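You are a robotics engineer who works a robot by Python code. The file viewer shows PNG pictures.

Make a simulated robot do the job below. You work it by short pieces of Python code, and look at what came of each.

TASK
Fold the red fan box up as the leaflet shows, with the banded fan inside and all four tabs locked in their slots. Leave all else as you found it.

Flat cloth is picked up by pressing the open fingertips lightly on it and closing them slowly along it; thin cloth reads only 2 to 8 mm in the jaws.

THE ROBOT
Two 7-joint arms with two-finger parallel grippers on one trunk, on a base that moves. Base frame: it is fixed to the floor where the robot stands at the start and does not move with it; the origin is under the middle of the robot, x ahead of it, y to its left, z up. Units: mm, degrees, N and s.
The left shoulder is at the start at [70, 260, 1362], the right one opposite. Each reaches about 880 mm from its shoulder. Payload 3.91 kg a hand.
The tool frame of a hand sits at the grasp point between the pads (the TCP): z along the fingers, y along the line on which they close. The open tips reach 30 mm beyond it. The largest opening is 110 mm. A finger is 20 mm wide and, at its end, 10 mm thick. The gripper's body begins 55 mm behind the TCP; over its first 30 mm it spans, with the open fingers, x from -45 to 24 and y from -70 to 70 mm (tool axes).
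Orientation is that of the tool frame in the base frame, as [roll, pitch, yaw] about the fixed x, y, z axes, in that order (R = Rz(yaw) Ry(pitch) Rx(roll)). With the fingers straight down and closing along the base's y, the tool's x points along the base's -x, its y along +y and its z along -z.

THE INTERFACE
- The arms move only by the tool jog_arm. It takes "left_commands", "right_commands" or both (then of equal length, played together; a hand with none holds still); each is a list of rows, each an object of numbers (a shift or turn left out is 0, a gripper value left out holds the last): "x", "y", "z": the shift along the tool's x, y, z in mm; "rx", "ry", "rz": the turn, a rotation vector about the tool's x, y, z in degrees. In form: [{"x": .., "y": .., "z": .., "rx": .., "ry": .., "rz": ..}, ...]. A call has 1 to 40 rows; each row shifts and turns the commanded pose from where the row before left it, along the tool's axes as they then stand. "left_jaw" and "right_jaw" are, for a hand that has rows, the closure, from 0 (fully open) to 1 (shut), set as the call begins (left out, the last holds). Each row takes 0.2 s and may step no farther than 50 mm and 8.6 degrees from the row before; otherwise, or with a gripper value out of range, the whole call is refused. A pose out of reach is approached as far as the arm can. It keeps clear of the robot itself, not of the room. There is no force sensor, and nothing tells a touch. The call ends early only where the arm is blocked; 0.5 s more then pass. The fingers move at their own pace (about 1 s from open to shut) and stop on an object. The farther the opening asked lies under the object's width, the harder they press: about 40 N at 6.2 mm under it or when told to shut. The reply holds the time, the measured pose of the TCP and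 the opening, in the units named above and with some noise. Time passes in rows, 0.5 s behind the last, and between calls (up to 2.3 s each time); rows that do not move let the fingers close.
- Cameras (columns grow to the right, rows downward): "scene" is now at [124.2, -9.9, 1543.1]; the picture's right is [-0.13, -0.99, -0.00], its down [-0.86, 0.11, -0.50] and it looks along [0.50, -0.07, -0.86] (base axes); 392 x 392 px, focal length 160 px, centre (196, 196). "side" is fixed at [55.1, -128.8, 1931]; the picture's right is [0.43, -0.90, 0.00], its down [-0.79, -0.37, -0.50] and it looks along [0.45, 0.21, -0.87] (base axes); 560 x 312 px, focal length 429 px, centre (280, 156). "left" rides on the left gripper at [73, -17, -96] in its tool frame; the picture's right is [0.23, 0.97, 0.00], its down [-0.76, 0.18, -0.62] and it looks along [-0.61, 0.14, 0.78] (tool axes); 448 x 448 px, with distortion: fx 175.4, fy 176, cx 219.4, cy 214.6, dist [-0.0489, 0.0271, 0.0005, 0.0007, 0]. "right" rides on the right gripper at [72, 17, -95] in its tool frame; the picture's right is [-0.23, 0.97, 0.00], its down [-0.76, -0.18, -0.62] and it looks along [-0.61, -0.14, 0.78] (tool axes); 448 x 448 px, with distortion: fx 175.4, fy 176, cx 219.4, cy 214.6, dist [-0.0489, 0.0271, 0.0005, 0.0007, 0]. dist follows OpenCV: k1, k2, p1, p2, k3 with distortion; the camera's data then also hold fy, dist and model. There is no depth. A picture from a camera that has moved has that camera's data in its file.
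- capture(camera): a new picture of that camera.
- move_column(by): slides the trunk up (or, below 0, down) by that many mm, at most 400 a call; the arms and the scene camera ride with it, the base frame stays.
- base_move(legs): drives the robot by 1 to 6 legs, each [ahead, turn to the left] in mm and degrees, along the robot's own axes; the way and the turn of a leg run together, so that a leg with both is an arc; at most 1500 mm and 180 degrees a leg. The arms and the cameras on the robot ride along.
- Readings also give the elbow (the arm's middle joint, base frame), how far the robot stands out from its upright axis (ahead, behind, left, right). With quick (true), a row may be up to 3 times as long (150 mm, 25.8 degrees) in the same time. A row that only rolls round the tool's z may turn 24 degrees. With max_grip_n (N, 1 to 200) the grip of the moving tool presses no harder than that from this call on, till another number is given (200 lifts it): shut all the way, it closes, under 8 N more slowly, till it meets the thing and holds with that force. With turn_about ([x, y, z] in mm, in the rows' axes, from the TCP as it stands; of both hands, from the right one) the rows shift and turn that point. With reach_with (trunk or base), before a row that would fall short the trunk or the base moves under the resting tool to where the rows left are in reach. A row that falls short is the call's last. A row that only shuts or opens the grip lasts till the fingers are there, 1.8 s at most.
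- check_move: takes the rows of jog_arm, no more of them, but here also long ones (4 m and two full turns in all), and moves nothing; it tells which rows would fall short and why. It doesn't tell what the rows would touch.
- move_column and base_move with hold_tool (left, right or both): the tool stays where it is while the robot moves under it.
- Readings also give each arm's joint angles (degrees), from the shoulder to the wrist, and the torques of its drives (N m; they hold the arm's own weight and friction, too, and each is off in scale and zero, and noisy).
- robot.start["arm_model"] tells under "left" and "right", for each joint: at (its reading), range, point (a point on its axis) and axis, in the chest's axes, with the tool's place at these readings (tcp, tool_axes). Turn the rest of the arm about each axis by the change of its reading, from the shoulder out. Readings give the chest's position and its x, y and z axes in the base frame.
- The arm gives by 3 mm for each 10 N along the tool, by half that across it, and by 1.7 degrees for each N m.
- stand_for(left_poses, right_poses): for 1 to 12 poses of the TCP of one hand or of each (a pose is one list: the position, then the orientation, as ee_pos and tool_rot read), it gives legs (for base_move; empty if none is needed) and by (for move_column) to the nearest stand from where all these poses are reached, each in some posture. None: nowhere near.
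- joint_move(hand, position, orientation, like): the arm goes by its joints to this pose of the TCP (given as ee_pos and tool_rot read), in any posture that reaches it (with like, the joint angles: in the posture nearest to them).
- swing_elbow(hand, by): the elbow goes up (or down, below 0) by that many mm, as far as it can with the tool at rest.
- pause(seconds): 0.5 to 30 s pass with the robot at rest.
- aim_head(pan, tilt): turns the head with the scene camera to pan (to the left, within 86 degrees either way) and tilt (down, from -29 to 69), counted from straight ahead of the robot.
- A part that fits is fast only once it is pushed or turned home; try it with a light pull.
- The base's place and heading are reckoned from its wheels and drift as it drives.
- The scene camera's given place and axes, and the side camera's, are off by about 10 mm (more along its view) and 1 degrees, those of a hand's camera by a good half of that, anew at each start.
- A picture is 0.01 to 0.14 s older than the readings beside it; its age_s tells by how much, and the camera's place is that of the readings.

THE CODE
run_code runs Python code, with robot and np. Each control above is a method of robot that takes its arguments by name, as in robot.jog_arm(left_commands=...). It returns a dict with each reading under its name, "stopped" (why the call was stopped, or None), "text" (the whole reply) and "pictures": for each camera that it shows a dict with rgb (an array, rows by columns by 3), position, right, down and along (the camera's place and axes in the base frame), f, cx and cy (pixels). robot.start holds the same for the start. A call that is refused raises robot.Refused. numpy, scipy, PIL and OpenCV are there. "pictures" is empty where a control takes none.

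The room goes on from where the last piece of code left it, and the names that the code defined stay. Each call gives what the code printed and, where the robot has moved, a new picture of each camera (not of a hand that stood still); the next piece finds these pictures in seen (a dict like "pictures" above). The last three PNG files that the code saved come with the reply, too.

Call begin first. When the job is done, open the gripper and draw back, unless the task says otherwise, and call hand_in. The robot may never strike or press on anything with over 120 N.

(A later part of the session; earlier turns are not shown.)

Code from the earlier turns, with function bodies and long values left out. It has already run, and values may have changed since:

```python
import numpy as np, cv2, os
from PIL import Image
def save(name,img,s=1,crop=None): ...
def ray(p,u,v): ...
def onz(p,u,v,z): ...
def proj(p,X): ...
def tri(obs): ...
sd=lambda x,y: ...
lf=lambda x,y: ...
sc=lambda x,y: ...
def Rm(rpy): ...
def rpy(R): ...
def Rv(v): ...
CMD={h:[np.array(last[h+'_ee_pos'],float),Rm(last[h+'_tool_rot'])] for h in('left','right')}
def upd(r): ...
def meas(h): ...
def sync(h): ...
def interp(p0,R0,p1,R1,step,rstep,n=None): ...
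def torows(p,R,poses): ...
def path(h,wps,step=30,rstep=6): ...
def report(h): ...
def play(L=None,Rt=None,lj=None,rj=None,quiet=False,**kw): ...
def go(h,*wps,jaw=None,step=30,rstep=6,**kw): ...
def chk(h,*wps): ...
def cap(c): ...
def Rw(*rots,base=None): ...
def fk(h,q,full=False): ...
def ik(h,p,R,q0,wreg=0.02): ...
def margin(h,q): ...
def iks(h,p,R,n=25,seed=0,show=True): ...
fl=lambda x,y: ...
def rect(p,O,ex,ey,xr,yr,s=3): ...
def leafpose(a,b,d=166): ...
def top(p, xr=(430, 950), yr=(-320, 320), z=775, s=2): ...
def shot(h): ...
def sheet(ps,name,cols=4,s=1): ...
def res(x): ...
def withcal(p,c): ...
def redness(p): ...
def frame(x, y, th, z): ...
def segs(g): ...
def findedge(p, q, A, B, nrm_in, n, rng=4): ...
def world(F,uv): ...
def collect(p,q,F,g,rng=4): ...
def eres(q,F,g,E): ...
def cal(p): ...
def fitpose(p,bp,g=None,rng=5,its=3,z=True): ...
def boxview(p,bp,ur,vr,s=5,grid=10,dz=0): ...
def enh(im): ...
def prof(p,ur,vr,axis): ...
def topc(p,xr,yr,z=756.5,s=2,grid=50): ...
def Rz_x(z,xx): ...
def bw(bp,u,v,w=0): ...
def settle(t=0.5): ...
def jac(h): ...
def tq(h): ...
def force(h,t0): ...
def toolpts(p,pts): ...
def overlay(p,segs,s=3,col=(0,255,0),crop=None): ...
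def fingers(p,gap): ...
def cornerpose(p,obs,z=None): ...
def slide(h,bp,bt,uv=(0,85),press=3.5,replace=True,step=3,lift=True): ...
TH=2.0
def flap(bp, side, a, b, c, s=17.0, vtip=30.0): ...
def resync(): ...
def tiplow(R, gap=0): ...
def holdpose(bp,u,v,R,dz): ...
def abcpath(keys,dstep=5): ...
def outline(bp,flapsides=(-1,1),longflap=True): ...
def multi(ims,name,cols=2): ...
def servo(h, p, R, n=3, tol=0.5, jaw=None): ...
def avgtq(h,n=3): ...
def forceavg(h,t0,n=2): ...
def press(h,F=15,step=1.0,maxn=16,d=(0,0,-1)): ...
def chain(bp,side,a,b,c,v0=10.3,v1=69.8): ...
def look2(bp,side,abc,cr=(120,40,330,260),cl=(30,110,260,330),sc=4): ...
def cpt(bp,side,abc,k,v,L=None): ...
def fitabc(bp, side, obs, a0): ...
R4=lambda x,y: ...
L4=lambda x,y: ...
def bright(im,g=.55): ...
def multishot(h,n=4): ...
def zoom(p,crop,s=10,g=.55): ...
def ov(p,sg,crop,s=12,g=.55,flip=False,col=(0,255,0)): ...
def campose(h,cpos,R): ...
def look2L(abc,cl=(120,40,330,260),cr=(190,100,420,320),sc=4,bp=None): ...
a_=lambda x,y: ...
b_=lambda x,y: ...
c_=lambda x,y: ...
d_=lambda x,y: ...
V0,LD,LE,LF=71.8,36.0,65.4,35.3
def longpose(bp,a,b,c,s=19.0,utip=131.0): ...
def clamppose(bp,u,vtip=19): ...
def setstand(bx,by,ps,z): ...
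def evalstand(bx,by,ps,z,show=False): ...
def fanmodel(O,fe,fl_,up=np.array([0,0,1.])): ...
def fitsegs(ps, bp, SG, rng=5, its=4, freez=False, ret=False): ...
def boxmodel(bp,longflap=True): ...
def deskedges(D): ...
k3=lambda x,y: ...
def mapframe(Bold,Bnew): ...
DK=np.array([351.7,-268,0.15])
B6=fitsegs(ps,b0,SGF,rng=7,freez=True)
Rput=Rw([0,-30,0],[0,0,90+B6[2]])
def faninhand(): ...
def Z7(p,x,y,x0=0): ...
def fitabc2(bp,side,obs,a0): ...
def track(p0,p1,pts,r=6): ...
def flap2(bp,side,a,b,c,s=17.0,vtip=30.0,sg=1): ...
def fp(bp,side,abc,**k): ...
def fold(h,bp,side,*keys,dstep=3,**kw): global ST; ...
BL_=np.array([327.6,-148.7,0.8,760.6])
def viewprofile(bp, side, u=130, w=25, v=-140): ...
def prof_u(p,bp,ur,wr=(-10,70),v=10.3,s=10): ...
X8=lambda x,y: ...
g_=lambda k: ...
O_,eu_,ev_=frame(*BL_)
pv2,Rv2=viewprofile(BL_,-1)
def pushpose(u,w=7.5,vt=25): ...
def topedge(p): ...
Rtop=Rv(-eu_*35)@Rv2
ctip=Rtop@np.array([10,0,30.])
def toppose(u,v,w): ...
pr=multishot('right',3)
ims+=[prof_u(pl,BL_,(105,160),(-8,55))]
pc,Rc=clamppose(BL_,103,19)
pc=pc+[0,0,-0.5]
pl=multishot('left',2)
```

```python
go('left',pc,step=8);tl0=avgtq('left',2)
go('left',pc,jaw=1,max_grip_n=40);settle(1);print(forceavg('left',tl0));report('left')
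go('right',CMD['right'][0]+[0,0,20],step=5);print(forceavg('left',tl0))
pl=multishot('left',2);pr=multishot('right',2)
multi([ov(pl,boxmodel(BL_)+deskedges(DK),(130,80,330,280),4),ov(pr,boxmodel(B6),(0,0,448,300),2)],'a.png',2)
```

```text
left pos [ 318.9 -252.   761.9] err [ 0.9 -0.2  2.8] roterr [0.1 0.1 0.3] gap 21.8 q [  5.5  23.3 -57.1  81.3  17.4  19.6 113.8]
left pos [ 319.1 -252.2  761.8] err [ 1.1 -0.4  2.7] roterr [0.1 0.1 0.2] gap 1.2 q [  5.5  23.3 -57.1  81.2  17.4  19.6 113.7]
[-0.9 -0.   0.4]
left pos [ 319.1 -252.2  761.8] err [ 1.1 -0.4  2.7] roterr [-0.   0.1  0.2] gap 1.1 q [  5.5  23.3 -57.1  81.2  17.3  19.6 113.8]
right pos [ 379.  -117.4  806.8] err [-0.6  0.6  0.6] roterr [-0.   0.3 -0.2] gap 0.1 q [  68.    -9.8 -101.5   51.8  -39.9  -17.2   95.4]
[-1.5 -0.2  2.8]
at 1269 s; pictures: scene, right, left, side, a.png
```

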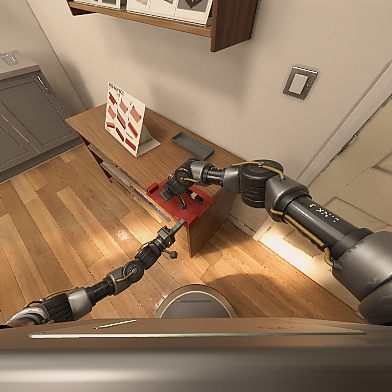

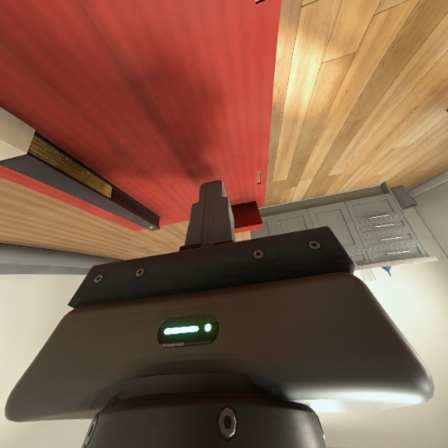

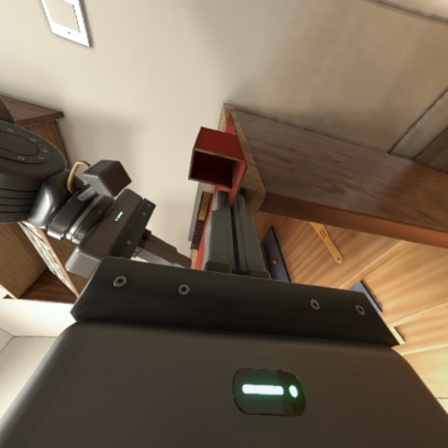

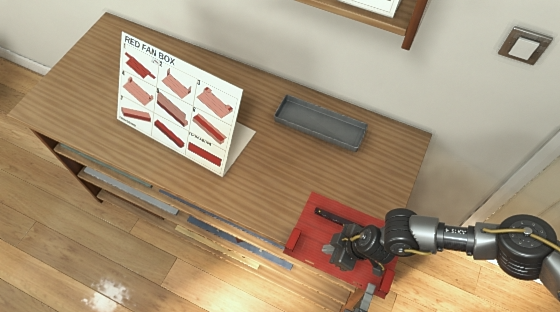

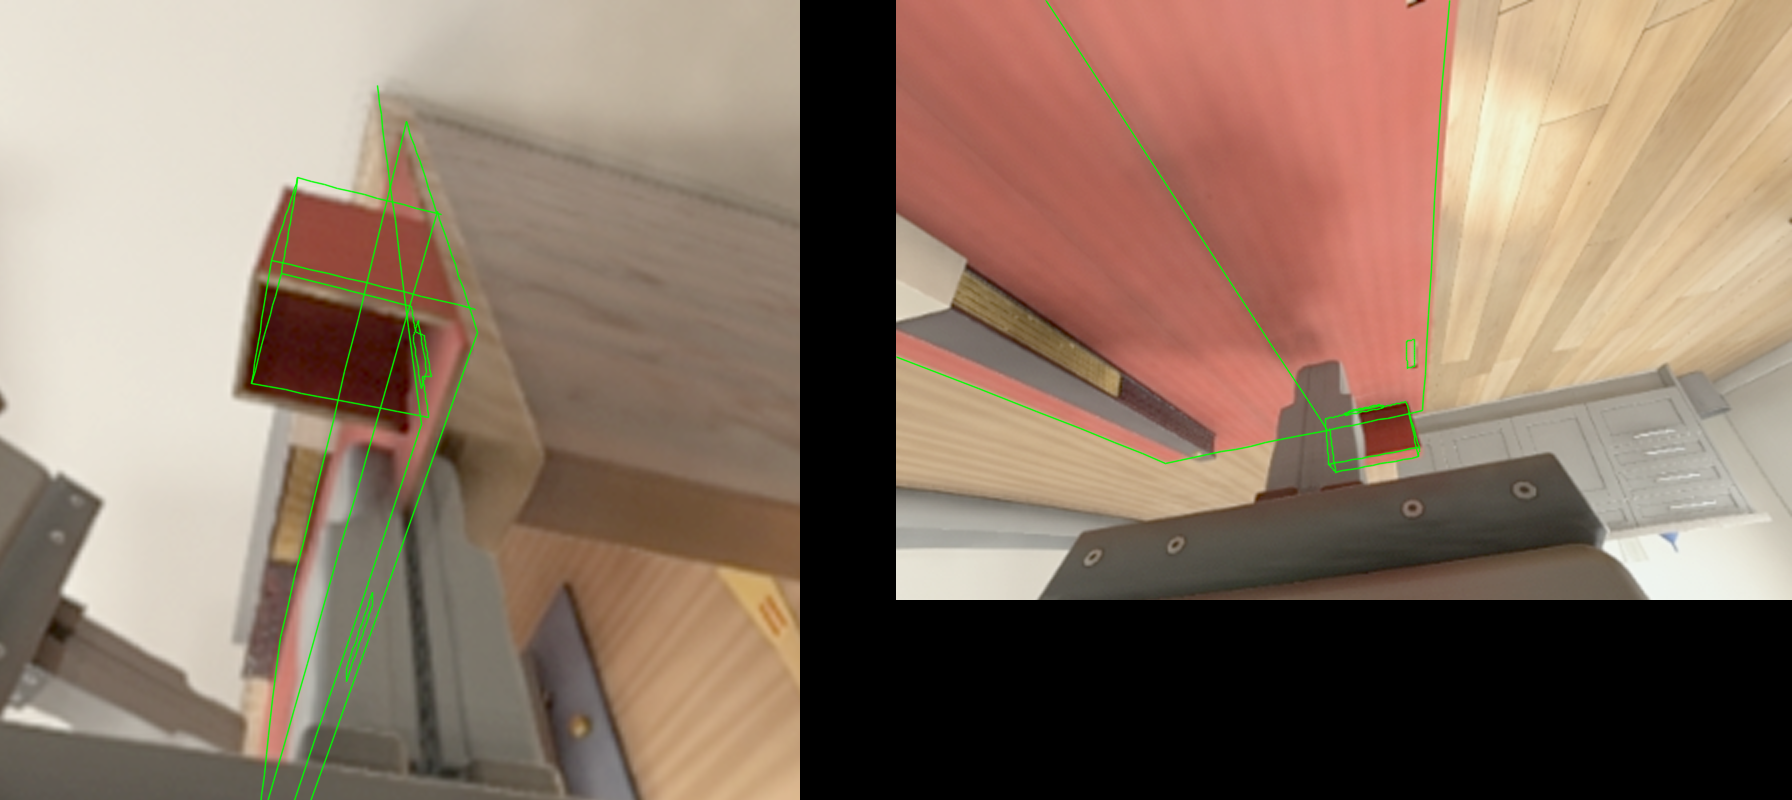

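```python
go('left',pc+[0,0,1.2]);print(forceavg('left',tl0))
ptE=bw(B6,65.3,150,34.9)
go('right',CMD['right'][0]+[0,0,40],(ptE+[0,0,45]+Rput@np.array([0,0,-10.]),Rput),jaw=1-40/110,step=20)
settle(1);pr=multishot('right',2)
q=dict(pr);q['tp']=ptE;q['tR']=Rput
Image.fromarray(ov(pr,boxmodel(B6)+fingers(q,36),(0,0,448,320),4)).save('a.png')
```

```text
left pos [ 318.5 -252.3  762. ] err [ 0.5 -0.5  1.7] roterr [-0.1  0.3  0.1] gap 1.1 q [  5.3  23.6 -57.1  82.   17.3  19.1 113.7]
[-1.6  0.3  0.1]
right pos [ 476.9 -214.4  848.8] err [-2.   1.2 -1. ] roterr [-0.   0.3  0.4] gap 40.0 q [ 73.   13.2 -99.   78.7 -43.3 -19.6  97.2]
at 1275 s; pictures: scene, right, side, a.png
```

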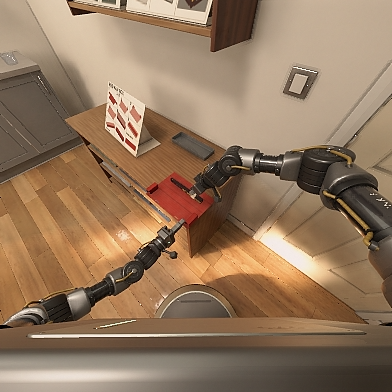

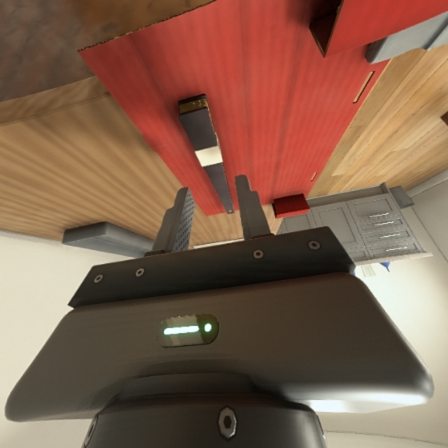

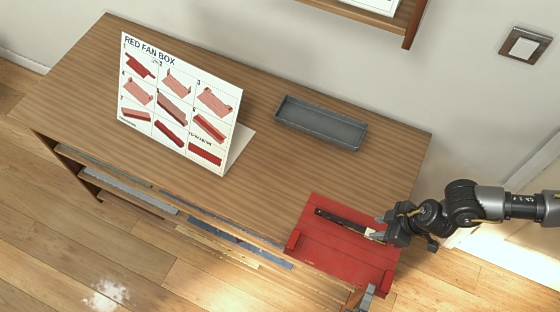

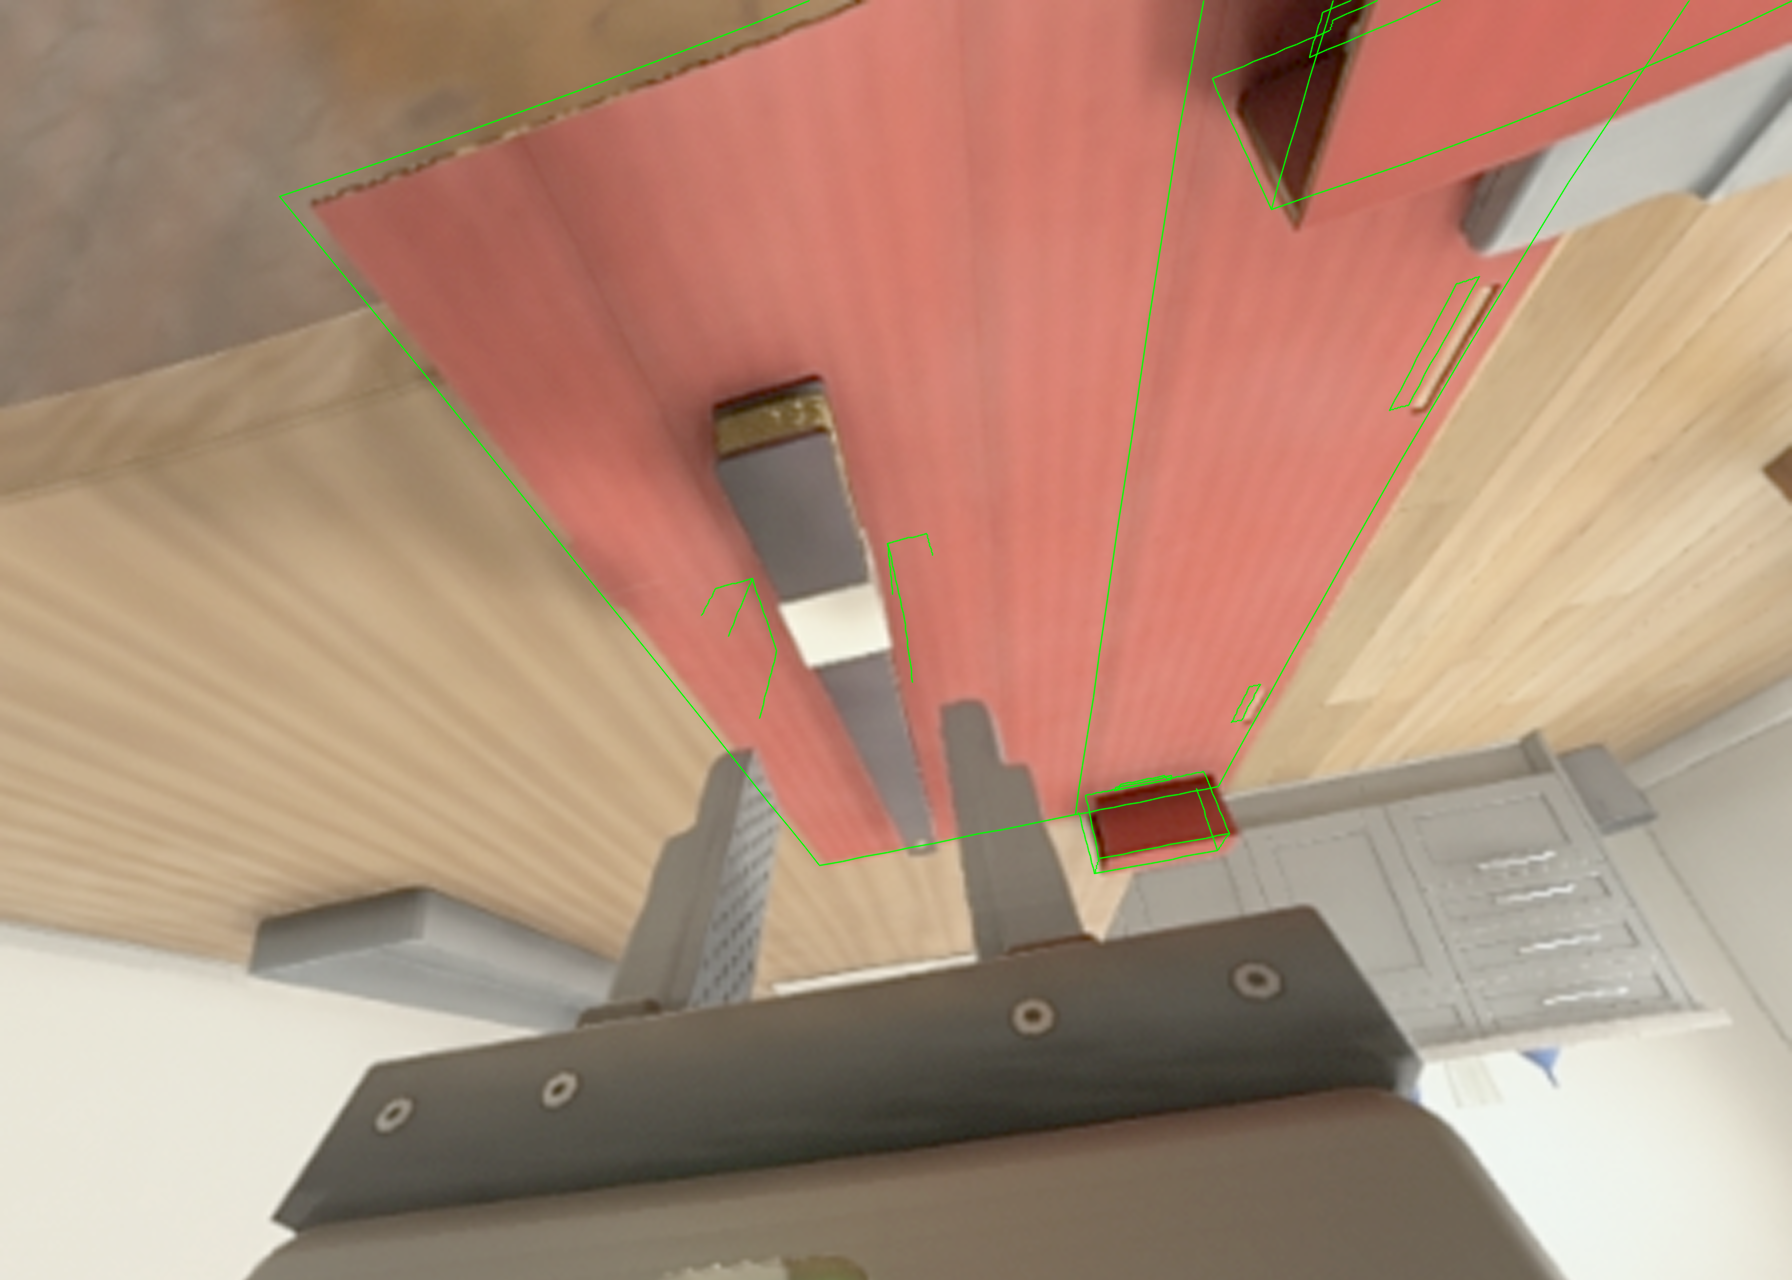

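```python
ptE2=bw(B6,65.3,148.5,35.5)
go('right',ptE2+[0,0,15],ptE2,step=10);settle(.5)
pr0=multishot('right',2)
go('right',ptE2,jaw=1,max_grip_n=15);settle(1.2);report('right')
pr1=multishot('right',2)
go('right',ptE2+[0,0,50],step=8);settle(.5)
pr2=multishot('right',2)
multi([zoom(p,(120,60,320,260),3,.7) for p in(pr0,pr1,pr2)],'a.png',3)
```

```text
right pos [ 476.9 -209.   796.8] err [-0.4  1.7  0.1] roterr [-0.   0.3  0.4] gap 40.0 q [  67.9   10.3 -100.6   70.1  -37.5  -18.2   90.9]
right pos [ 476.9 -209.1  796.6] err [-0.4  1.6 -0.1] roterr [-0.2  0.2 -0.1] gap 21.2 q [  67.8   10.3 -100.4   70.   -37.7  -18.5   91.1]
right pos [ 476.9 -209.1  796.5] err [-0.4  1.6 -0.2] roterr [-0.2  0.2 -0.1] gap 21.2 q [  67.8   10.3 -100.4   70.   -37.7  -18.5   91.1]
right pos [ 478.2 -208.6  845.5] err [ 0.9  2.1 -1.2] roterr [-0.1 -0.  -0.1] gap 21.2 q [ 72.7  12.  -98.5  77.  -43.7 -19.8  96.9]
at 1282 s; pictures: scene, right, side, a.png
```

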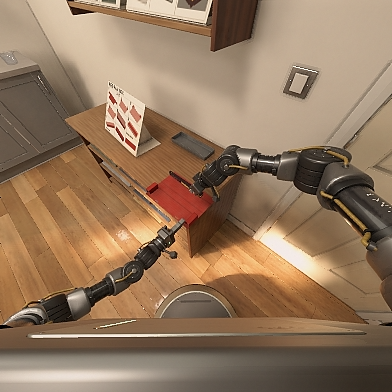

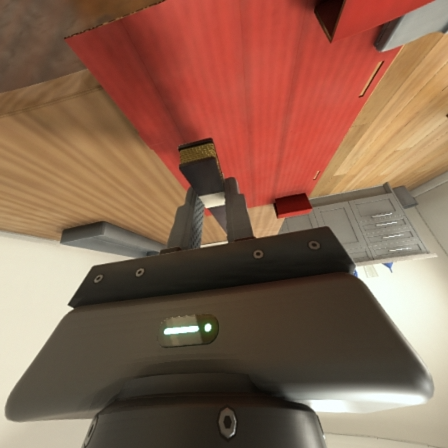

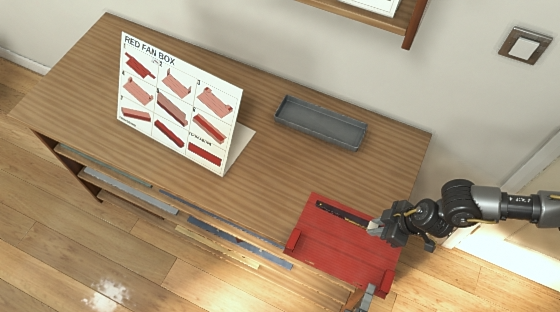

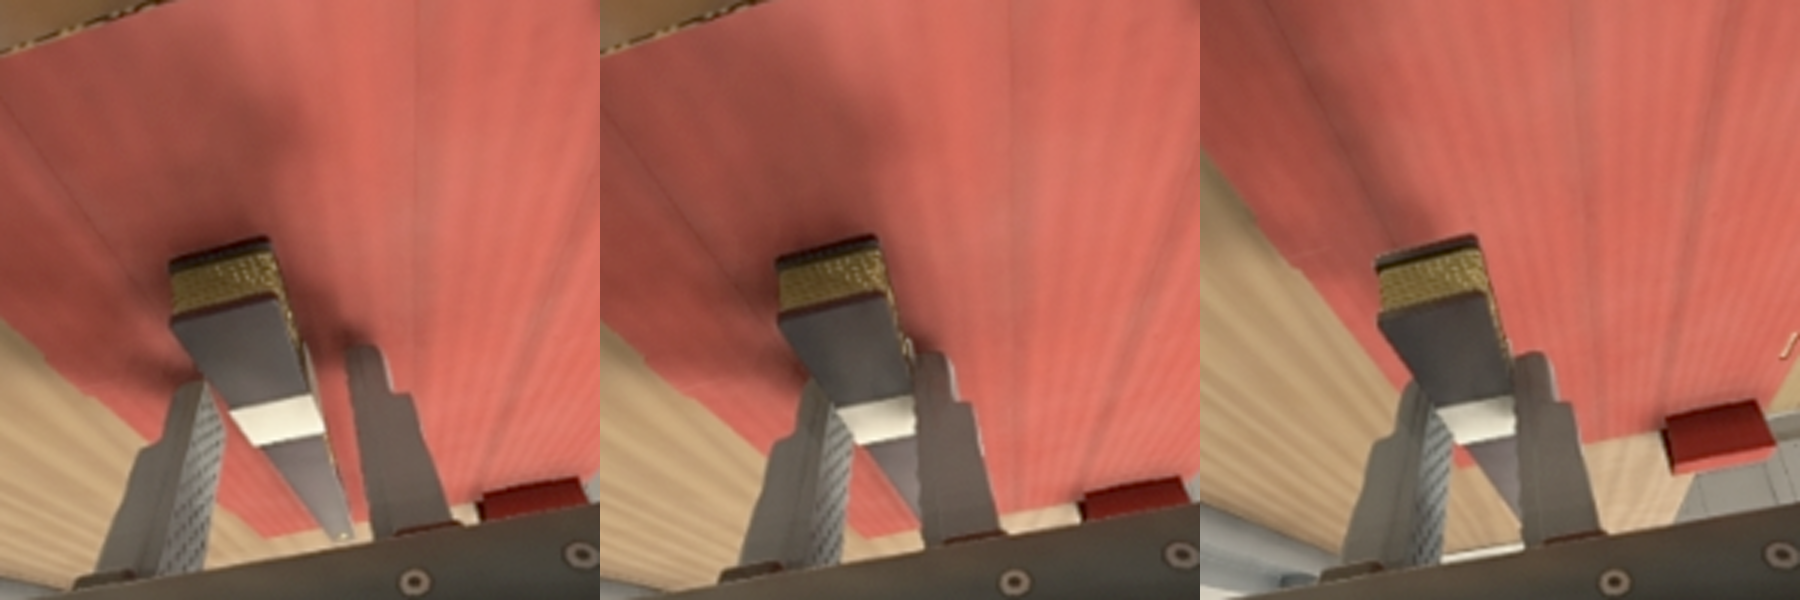

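```python
ptF=bw(B6,70,42,35.5)
go('right',ptF+[0,0,50],step=12);settle(.5)
pr0=multishot('right',2);pd0=cap('side')
go('right',ptF+[0,0,10],step=8);settle(.5)
pr1=multishot('right',2);pd1=cap('side')
multi([zoom(pr0,(100,0,400,260),3,.7),zoom(pr1,(100,0,400,260),3,.7),zoom(pd0,(270,180,420,312),6,.8),zoom(pd1,(270,180,420,312),6,.8)],'a.png',2)
```

```text
right pos [ 369.1 -216.7  846.7] err [-1.8  0.1  0. ] roterr [0.2 0.1 0.3] gap 21.2 q [ 70.3   6.3 -99.1  88.  -47.7 -32.5 109.1]
right pos [ 371.  -215.7  806.5] err [ 0.1  1.1 -0.2] roterr [ 0.  -0.   0.3] gap 21.2 q [  66.5    5.7 -100.9   83.2  -42.3  -32.5  103.3]
at 1288 s; pictures: scene, right, side, a.png
```

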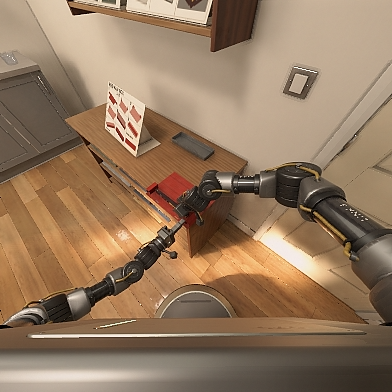

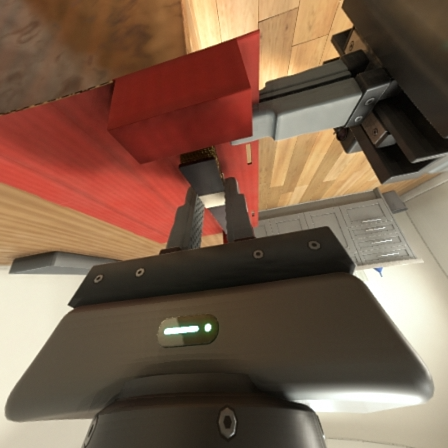

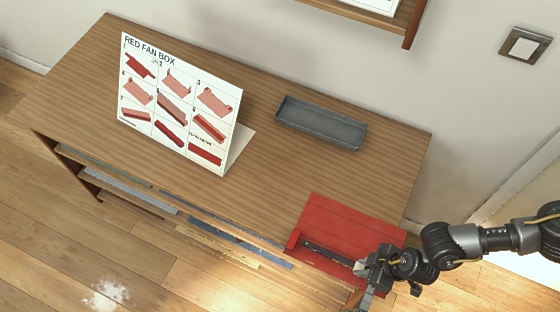

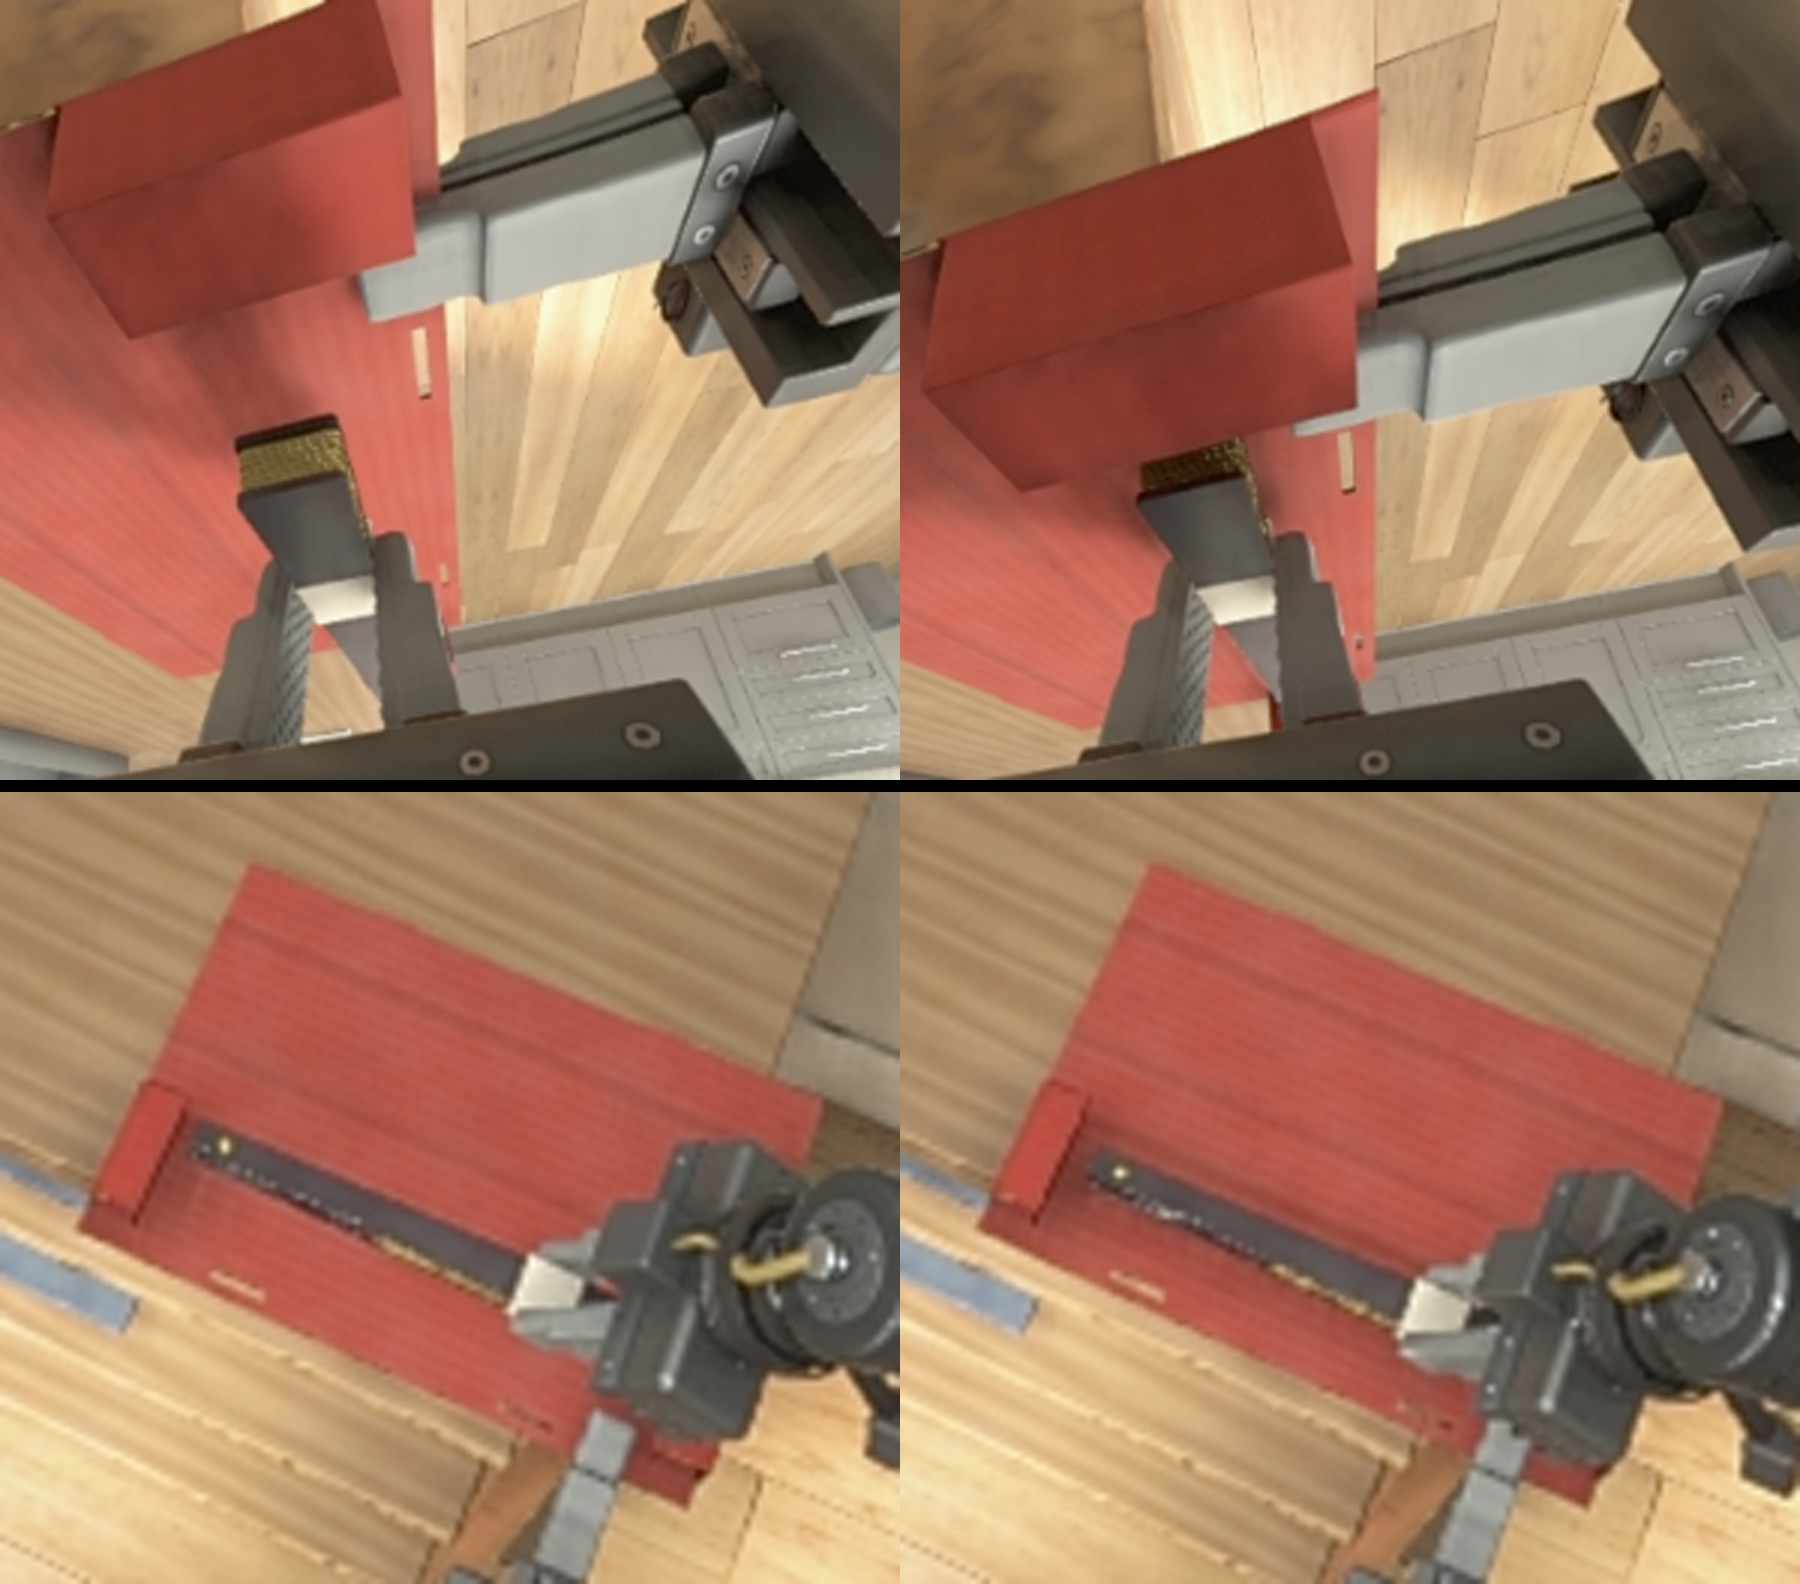

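```python
t0=avgtq('right',2)
go('right',ptF+[0,0,2],step=4,quiet=True);print(forceavg('right',t0))
go('right',ptF+[0,0,-0.3],step=2);print(forceavg('right',t0))
go('right',CMD['right'][0],jaw=1-32/110);settle(1)
go('right',ptF+[0,0,70],step=10);settle(.5)
pr1=multishot('right',2);pd1=cap('side')
multi([ov(pr1,boxmodel(B6),(100,0,400,260),3),zoom(pd1,(270,180,420,312),6,.8)],'a.png',2)
```

```text
[ 0.3 -0.8  1.1]
right pos [ 369.8 -217.3  797. ] err [-1.1 -0.5  0.6] roterr [-0.1  0.2  0.2] gap 21.2 q [  66.1    5.4 -102.1   81.9  -40.6  -31.8  102.5]
[ 0.4 -1.4  0.9]
right pos [ 369.9 -216.8  797.1] err [-1.  -0.   0.7] roterr [-0.2  0.3  0.3] gap 32.3 q [  66.1    5.3 -102.    81.7  -40.8  -31.6  102.5]
right pos [ 370.2 -216.5  865.1] err [-0.7  0.3 -1.6] roterr [-0.2  0.2  0.2] gap 32.3 q [ 71.6   6.4 -96.8  89.8 -51.8 -32.4 111.6]
at 1297 s; pictures: scene, right, side, a.png
```

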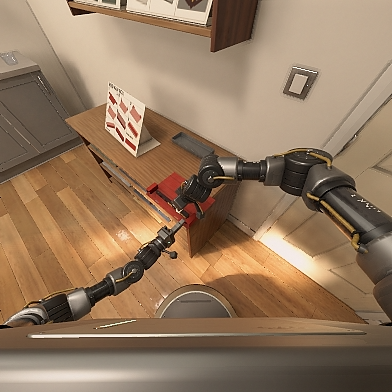

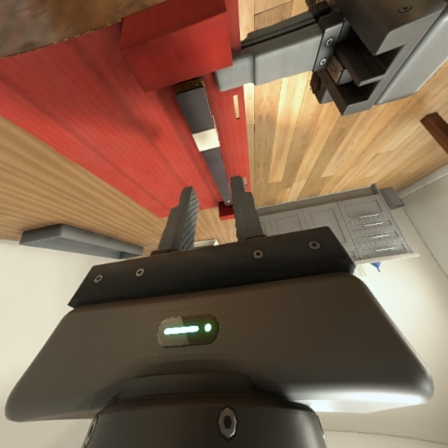

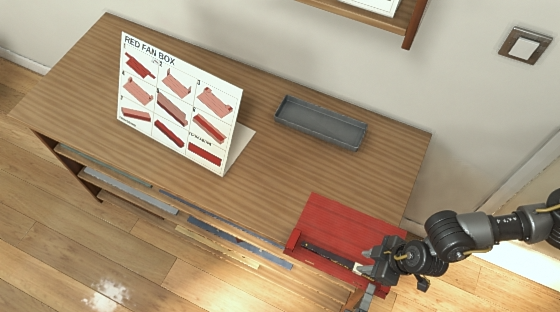

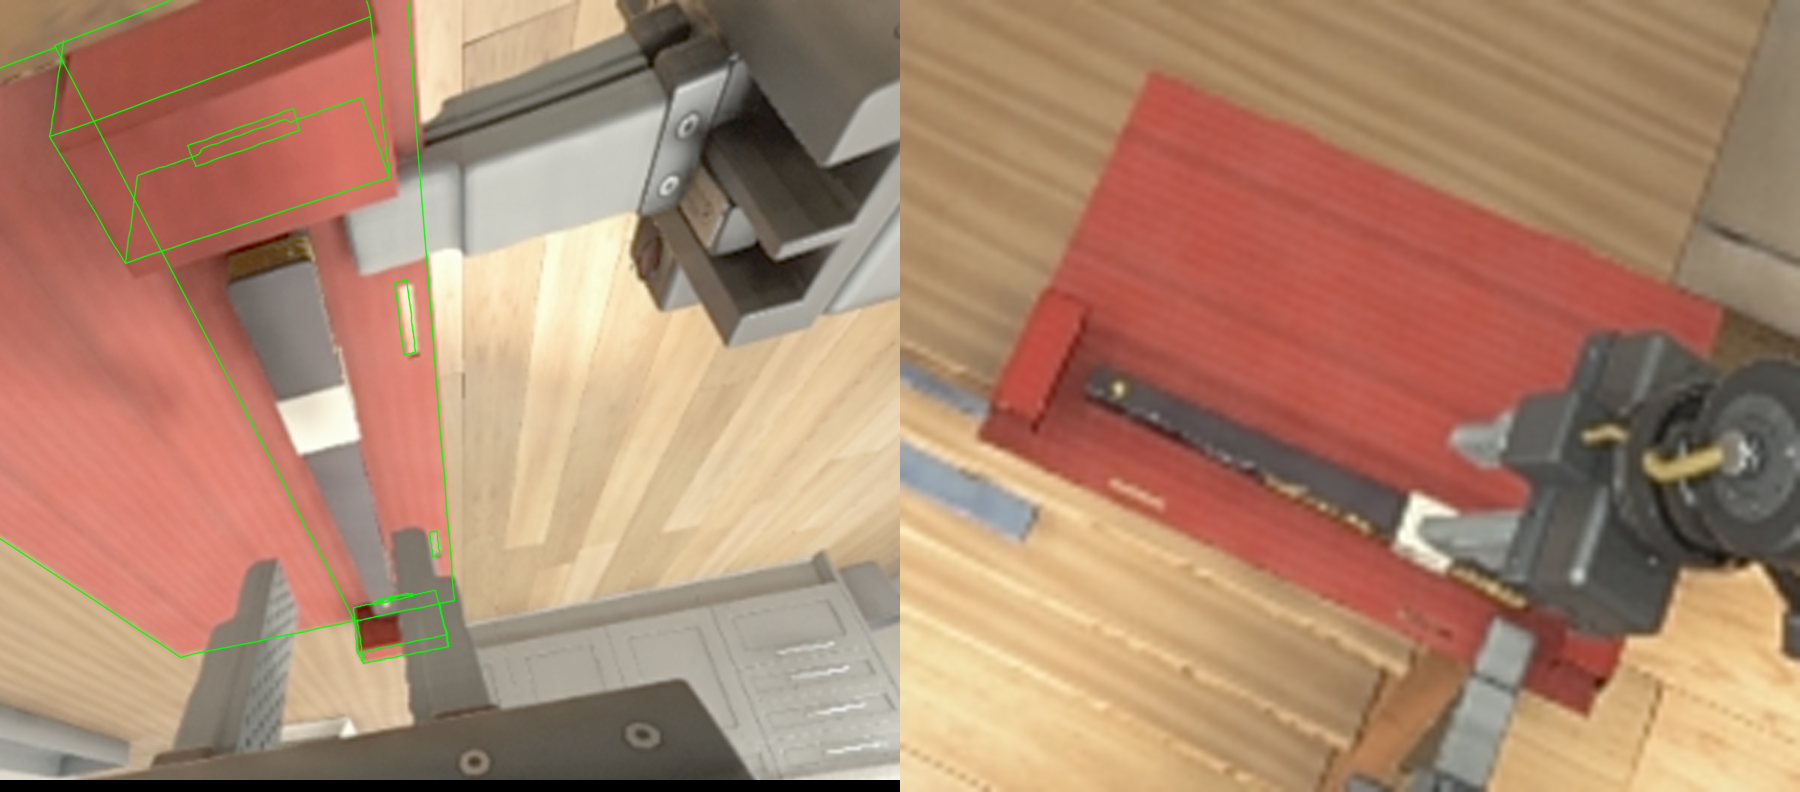

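```python
Rlook=Rw([0,20,0],[0,0,90])
pk,_=campose('right',bw(B6,70,45,190),Rlook)
print(pk)
go('right',CMD['right'][0]+[0,0,40],(pk,Rlook),step=25);settle(1)
pr=multishot('right',3)
Image.fromarray(zoom(pr,(60,20,390,280),5,.7)).save('a.png')
p0,R0=longpose(B6,0,0,0)
for k in [(0,0,0),(88,30,10),(5,126,8),(35,84,92),(90,80,62)]:
    p,R=longpose(B6,*k);print(k,p);iks('right',p,R,n=12)
```

```text
[ 390.9 -181.6  837.3]
right pos [ 384.8 -194.6  860.1] err [ -6.1 -13.   22.8] roterr [17.   0.2  0.3] gap 32.3 q [  81.8  -23.3 -118.6   37.6  -70.8   15.9  107. ]
(0, 0, 0) [ 522.3 -305.8  760.2]
[ 25.8  22.1 -69.2  57.7  18.9  31.7 133.4] m 39 elbow [ 457.3 -733.2  944.4]
[ 33.1  21.6 -92.7  52.5  41.5  26.  152.5] m 19 elbow [ 476.2 -708.9  960.2]
[ 19.    0.4  15.6  40.5 -64.7   9.8  60.1] m 19 elbow [ 375.5 -666.8  917.2]
[ 23.9  -5.2  47.4  28.8 -75.8 -15.5  40.5] m 8 elbow [ 376.1 -635.6  927.3]
[ 27.2  -8.9  72.6  25.4 -77.8 -38.   29. ] m 6 elbow [ 369.9 -616.8  932.7]
[ 52.7 -20.8 122.9  56.2  27.4 -97.5 -83.7] m 2 elbow [ 387.4 -491.3 1031.9]
(88, 30, 10) [ 360.8 -307.9  868.9]
[  5.3  20.7 -50.9 101.3   3.3   0.7 -20.8] m 43 elbow [ 370.1 -806.7  906. ]
[ -0.4  15.1 -38.4 101.2  -8.8   0.5 -26.4] m 38 elbow [ 326.  -805.1  894.7]
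[ -2.7  12.  -32.5 101.  -14.8   0.  -29.1] m 35 elbow [ 304.2 -800.7  890.7]
[ -8.8  -6.1  -5.4  99.2 -43.8  -5.4 -42.3] m 17 elbow [ 207.1 -746.9  888.9]
[ -6.7 -23.   19.5  96.  -68.3 -15.  -52.7] m 0 elbow [ 153.9 -666.5  911.7]
(5, 126, 8) [ 380.5 -307.7  825.2]
[  6.5  19.9 -50.5  91.2   2.7   9.4 -31. ] m 43 elbow [ 372.4 -798.   905.7]
[  1.6  15.  -38.4  91.1  -9.2   9.1 -37.6] m 38 elbow [ 335.1 -796.2  895.5]
[  1.4  14.8 -37.8  91.1  -9.7   9.1 -37.9] m 38 elbow [ 333.4 -795.9  895.1]
[ -5.5  -3.4  -5.6  88.4 -43.    2.3 -56.5] m 20 elbow [ 234.8 -745.5  886.3]
[ -1.3 -23.   28.8  82.7 -73.1 -14.2 -72.9] m 0 elbow [ 179.9 -648.4  910.4]
(35, 84, 92) [ 383.4 -307.6  828.3]
[ 13.   23.9 -63.7  91.4  14.6   8.2 -95.9] m 47 elbow [ 411.6 -791.8  920.3]
[   8.3   21.3  -54.    91.6    5.9    8.9 -100.8] m 44 elbow [ 385.1 -797.6  910. ]
[   6.6   20.1  -50.    91.7    2.2    9.  -102.8] m 43 elbow [ 373.7 -798.6  906.2]
[  -4.1    3.9  -17.    90.2  -31.3    5.4 -121.3] m 27 elbow [ 269.4 -771.   885.8]
[  -4.3    2.9  -15.3   90.1  -33.     5.  -122.3] m 26 elbow [ 264.2 -767.7  885.6]
[  -1.   -23.    29.    83.2  -73.4  -14.5 -144.2] m 0 elbow [ 181.1 -647.4  910.5]
(90, 80, 62) [ 325.8 -308.4  792.6]
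[  11.3   19.3  -71.7   85.8   22.9   11.1 -119.2] m 42 elbow [ 381.9 -777.6  907.4]
[   5.3   16.9  -59.2   86.4   11.4   12.6 -126.1] m 40 elbow [ 349.8 -789.   898.4]
[   4.4   16.3  -57.3   86.5    9.5   12.8 -127.2] m 39 elbow [ 344.3 -790.2  897.1]
[  -7.1    3.1  -25.1   85.7  -23.6   11.  -147. ] m 25 elbow [ 247.  -778.6  886. ]
[  -7.9    1.2  -21.5   85.4  -27.4   10.2 -149.2] m 23 elbow [ 236.4 -773.4  886.2]
[  -7.9  -21.2   18.1   79.1  -64.7   -6.1 -172. ] m 0 elbow [ 155.2 -679.8  908.1]
at 1300 s; pictures: scene, right, side, a.png
```

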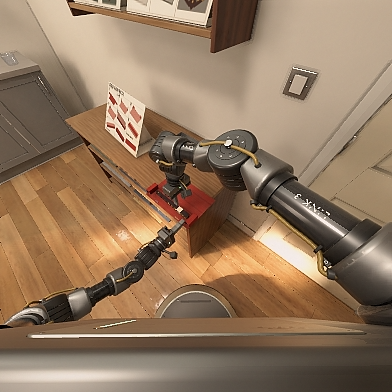

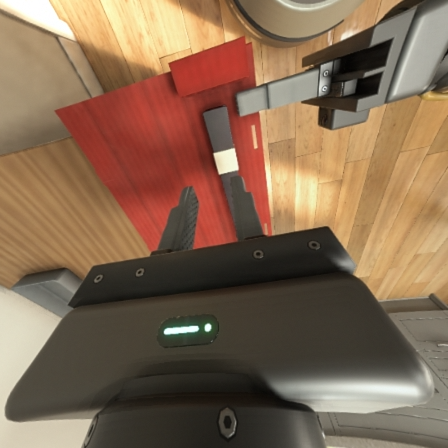

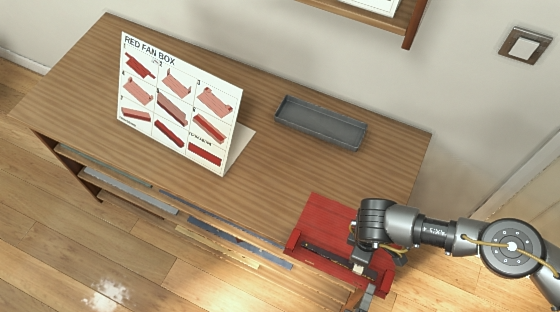

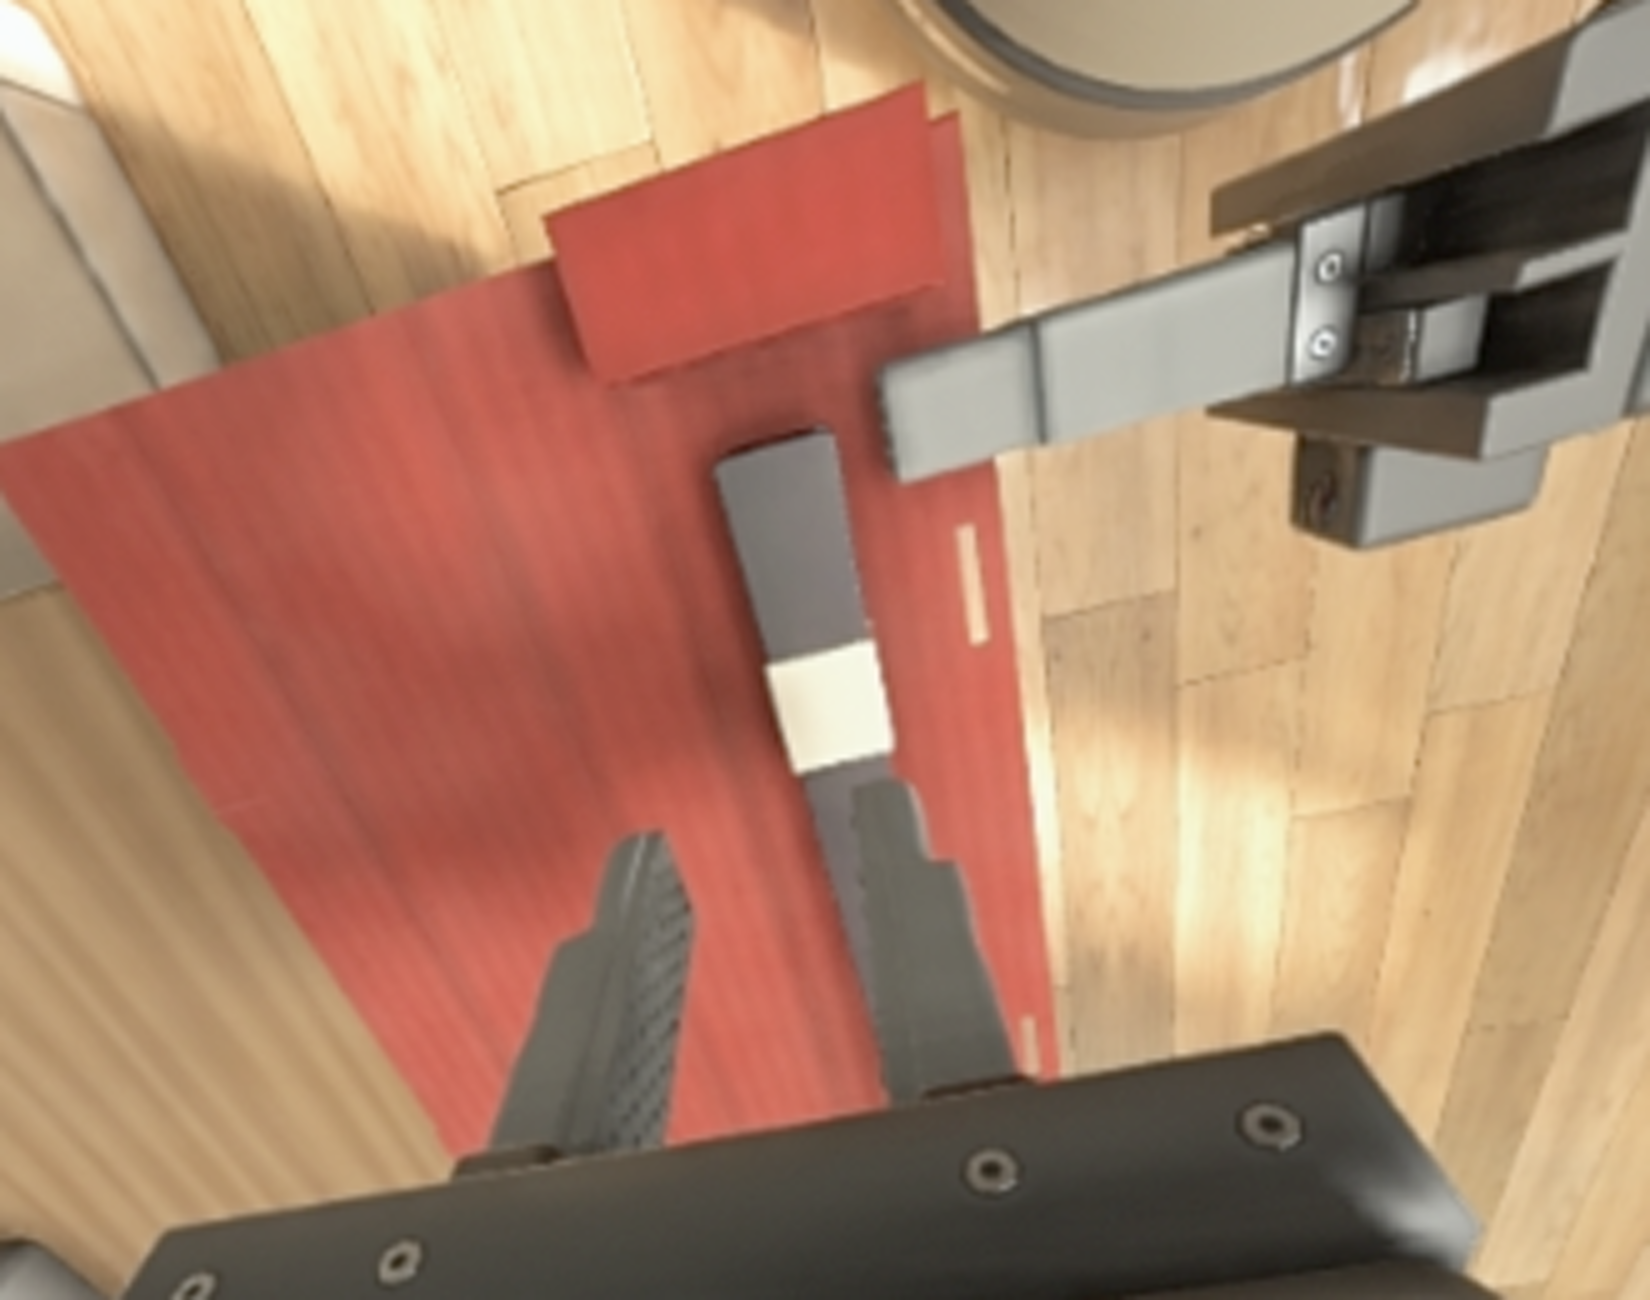

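```python
settle();sync('right')
p,R=CMD['right'];go('right',p+[0,-10,10]);
p0,R0=longpose(B6,0,0,0,s=21)
w1=(bw(B6,200,150,120),Rput)
w2=(p0+60*eu_+[0,0,60],R0)
w3=(p0+45*eu_,R0)
chk('right',w1,w2,w3)
```

```text
right pos [ 385.3 -204.9  871.1] err [ 0.4 -0.3  1.4] roterr [ 0.1 -0.1  0.1] gap 32.3 q [  83.2  -19.6 -114.6   45.7  -72.    11.8  110. ]
every row is in reach
at 1301 s; pictures: scene, right, side
```

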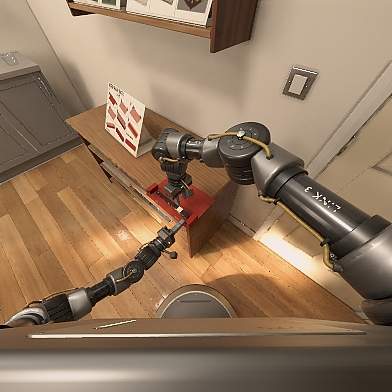

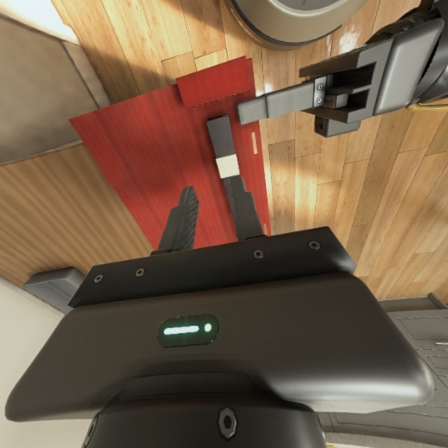

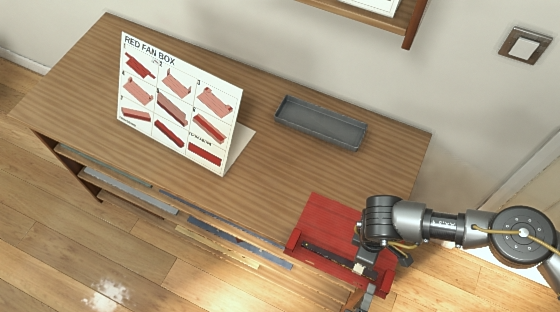

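```python
go('right',w1,w2,jaw=1-24/110)
go('right',w3,step=15);settle(1)
pr=multishot('right',3)
q=dict(pr);q['tp']=p0;q['tR']=R0
def lchain(bp,a,b,c,u=148.6):
    O,eu,ev=frame(*bp);ez=np.array([0,0,1.]);d=lambda t:np.cos(np.radians(t))*ev+np.sin(np.radians(t))*ez
    P0=O-ez*TH/2+V0*ev;P1=P0+LD*d(a);P2=P1+LE*d(a+b);P3=P2+35.3*d(a+b+c)
    return [[P+u*eu for P in(P0,P1,P2,P3)]+[P-u*eu for P in(P3,P2,P1,P0)],[P1+u*eu,P1-u*eu],[P2+u*eu,P2-u*eu]]
Image.fromarray(ov(pr,boxmodel(B6,False)+lchain(B6,0,0,0)+deskedges(DK),(110,0,350,260),6)).save('a.png')
```

```text
right pos [ 524.6 -365.7  820.2] err [-0.6  0.   0. ] roterr [-0.   0.1 -0.1] gap 24.0 q [ 27.9  38.1 -79.9  82.2  27.9  19.3 138.3]
right pos [ 524.  -350.7  762. ] err [-0.9  0.   1.8] roterr [-0.   0.1  0. ] gap 24.0 q [ 26.2  29.3 -79.3  64.7  30.   28.6 140.4]
at 1309 s; pictures: scene, right, side, a.png
```

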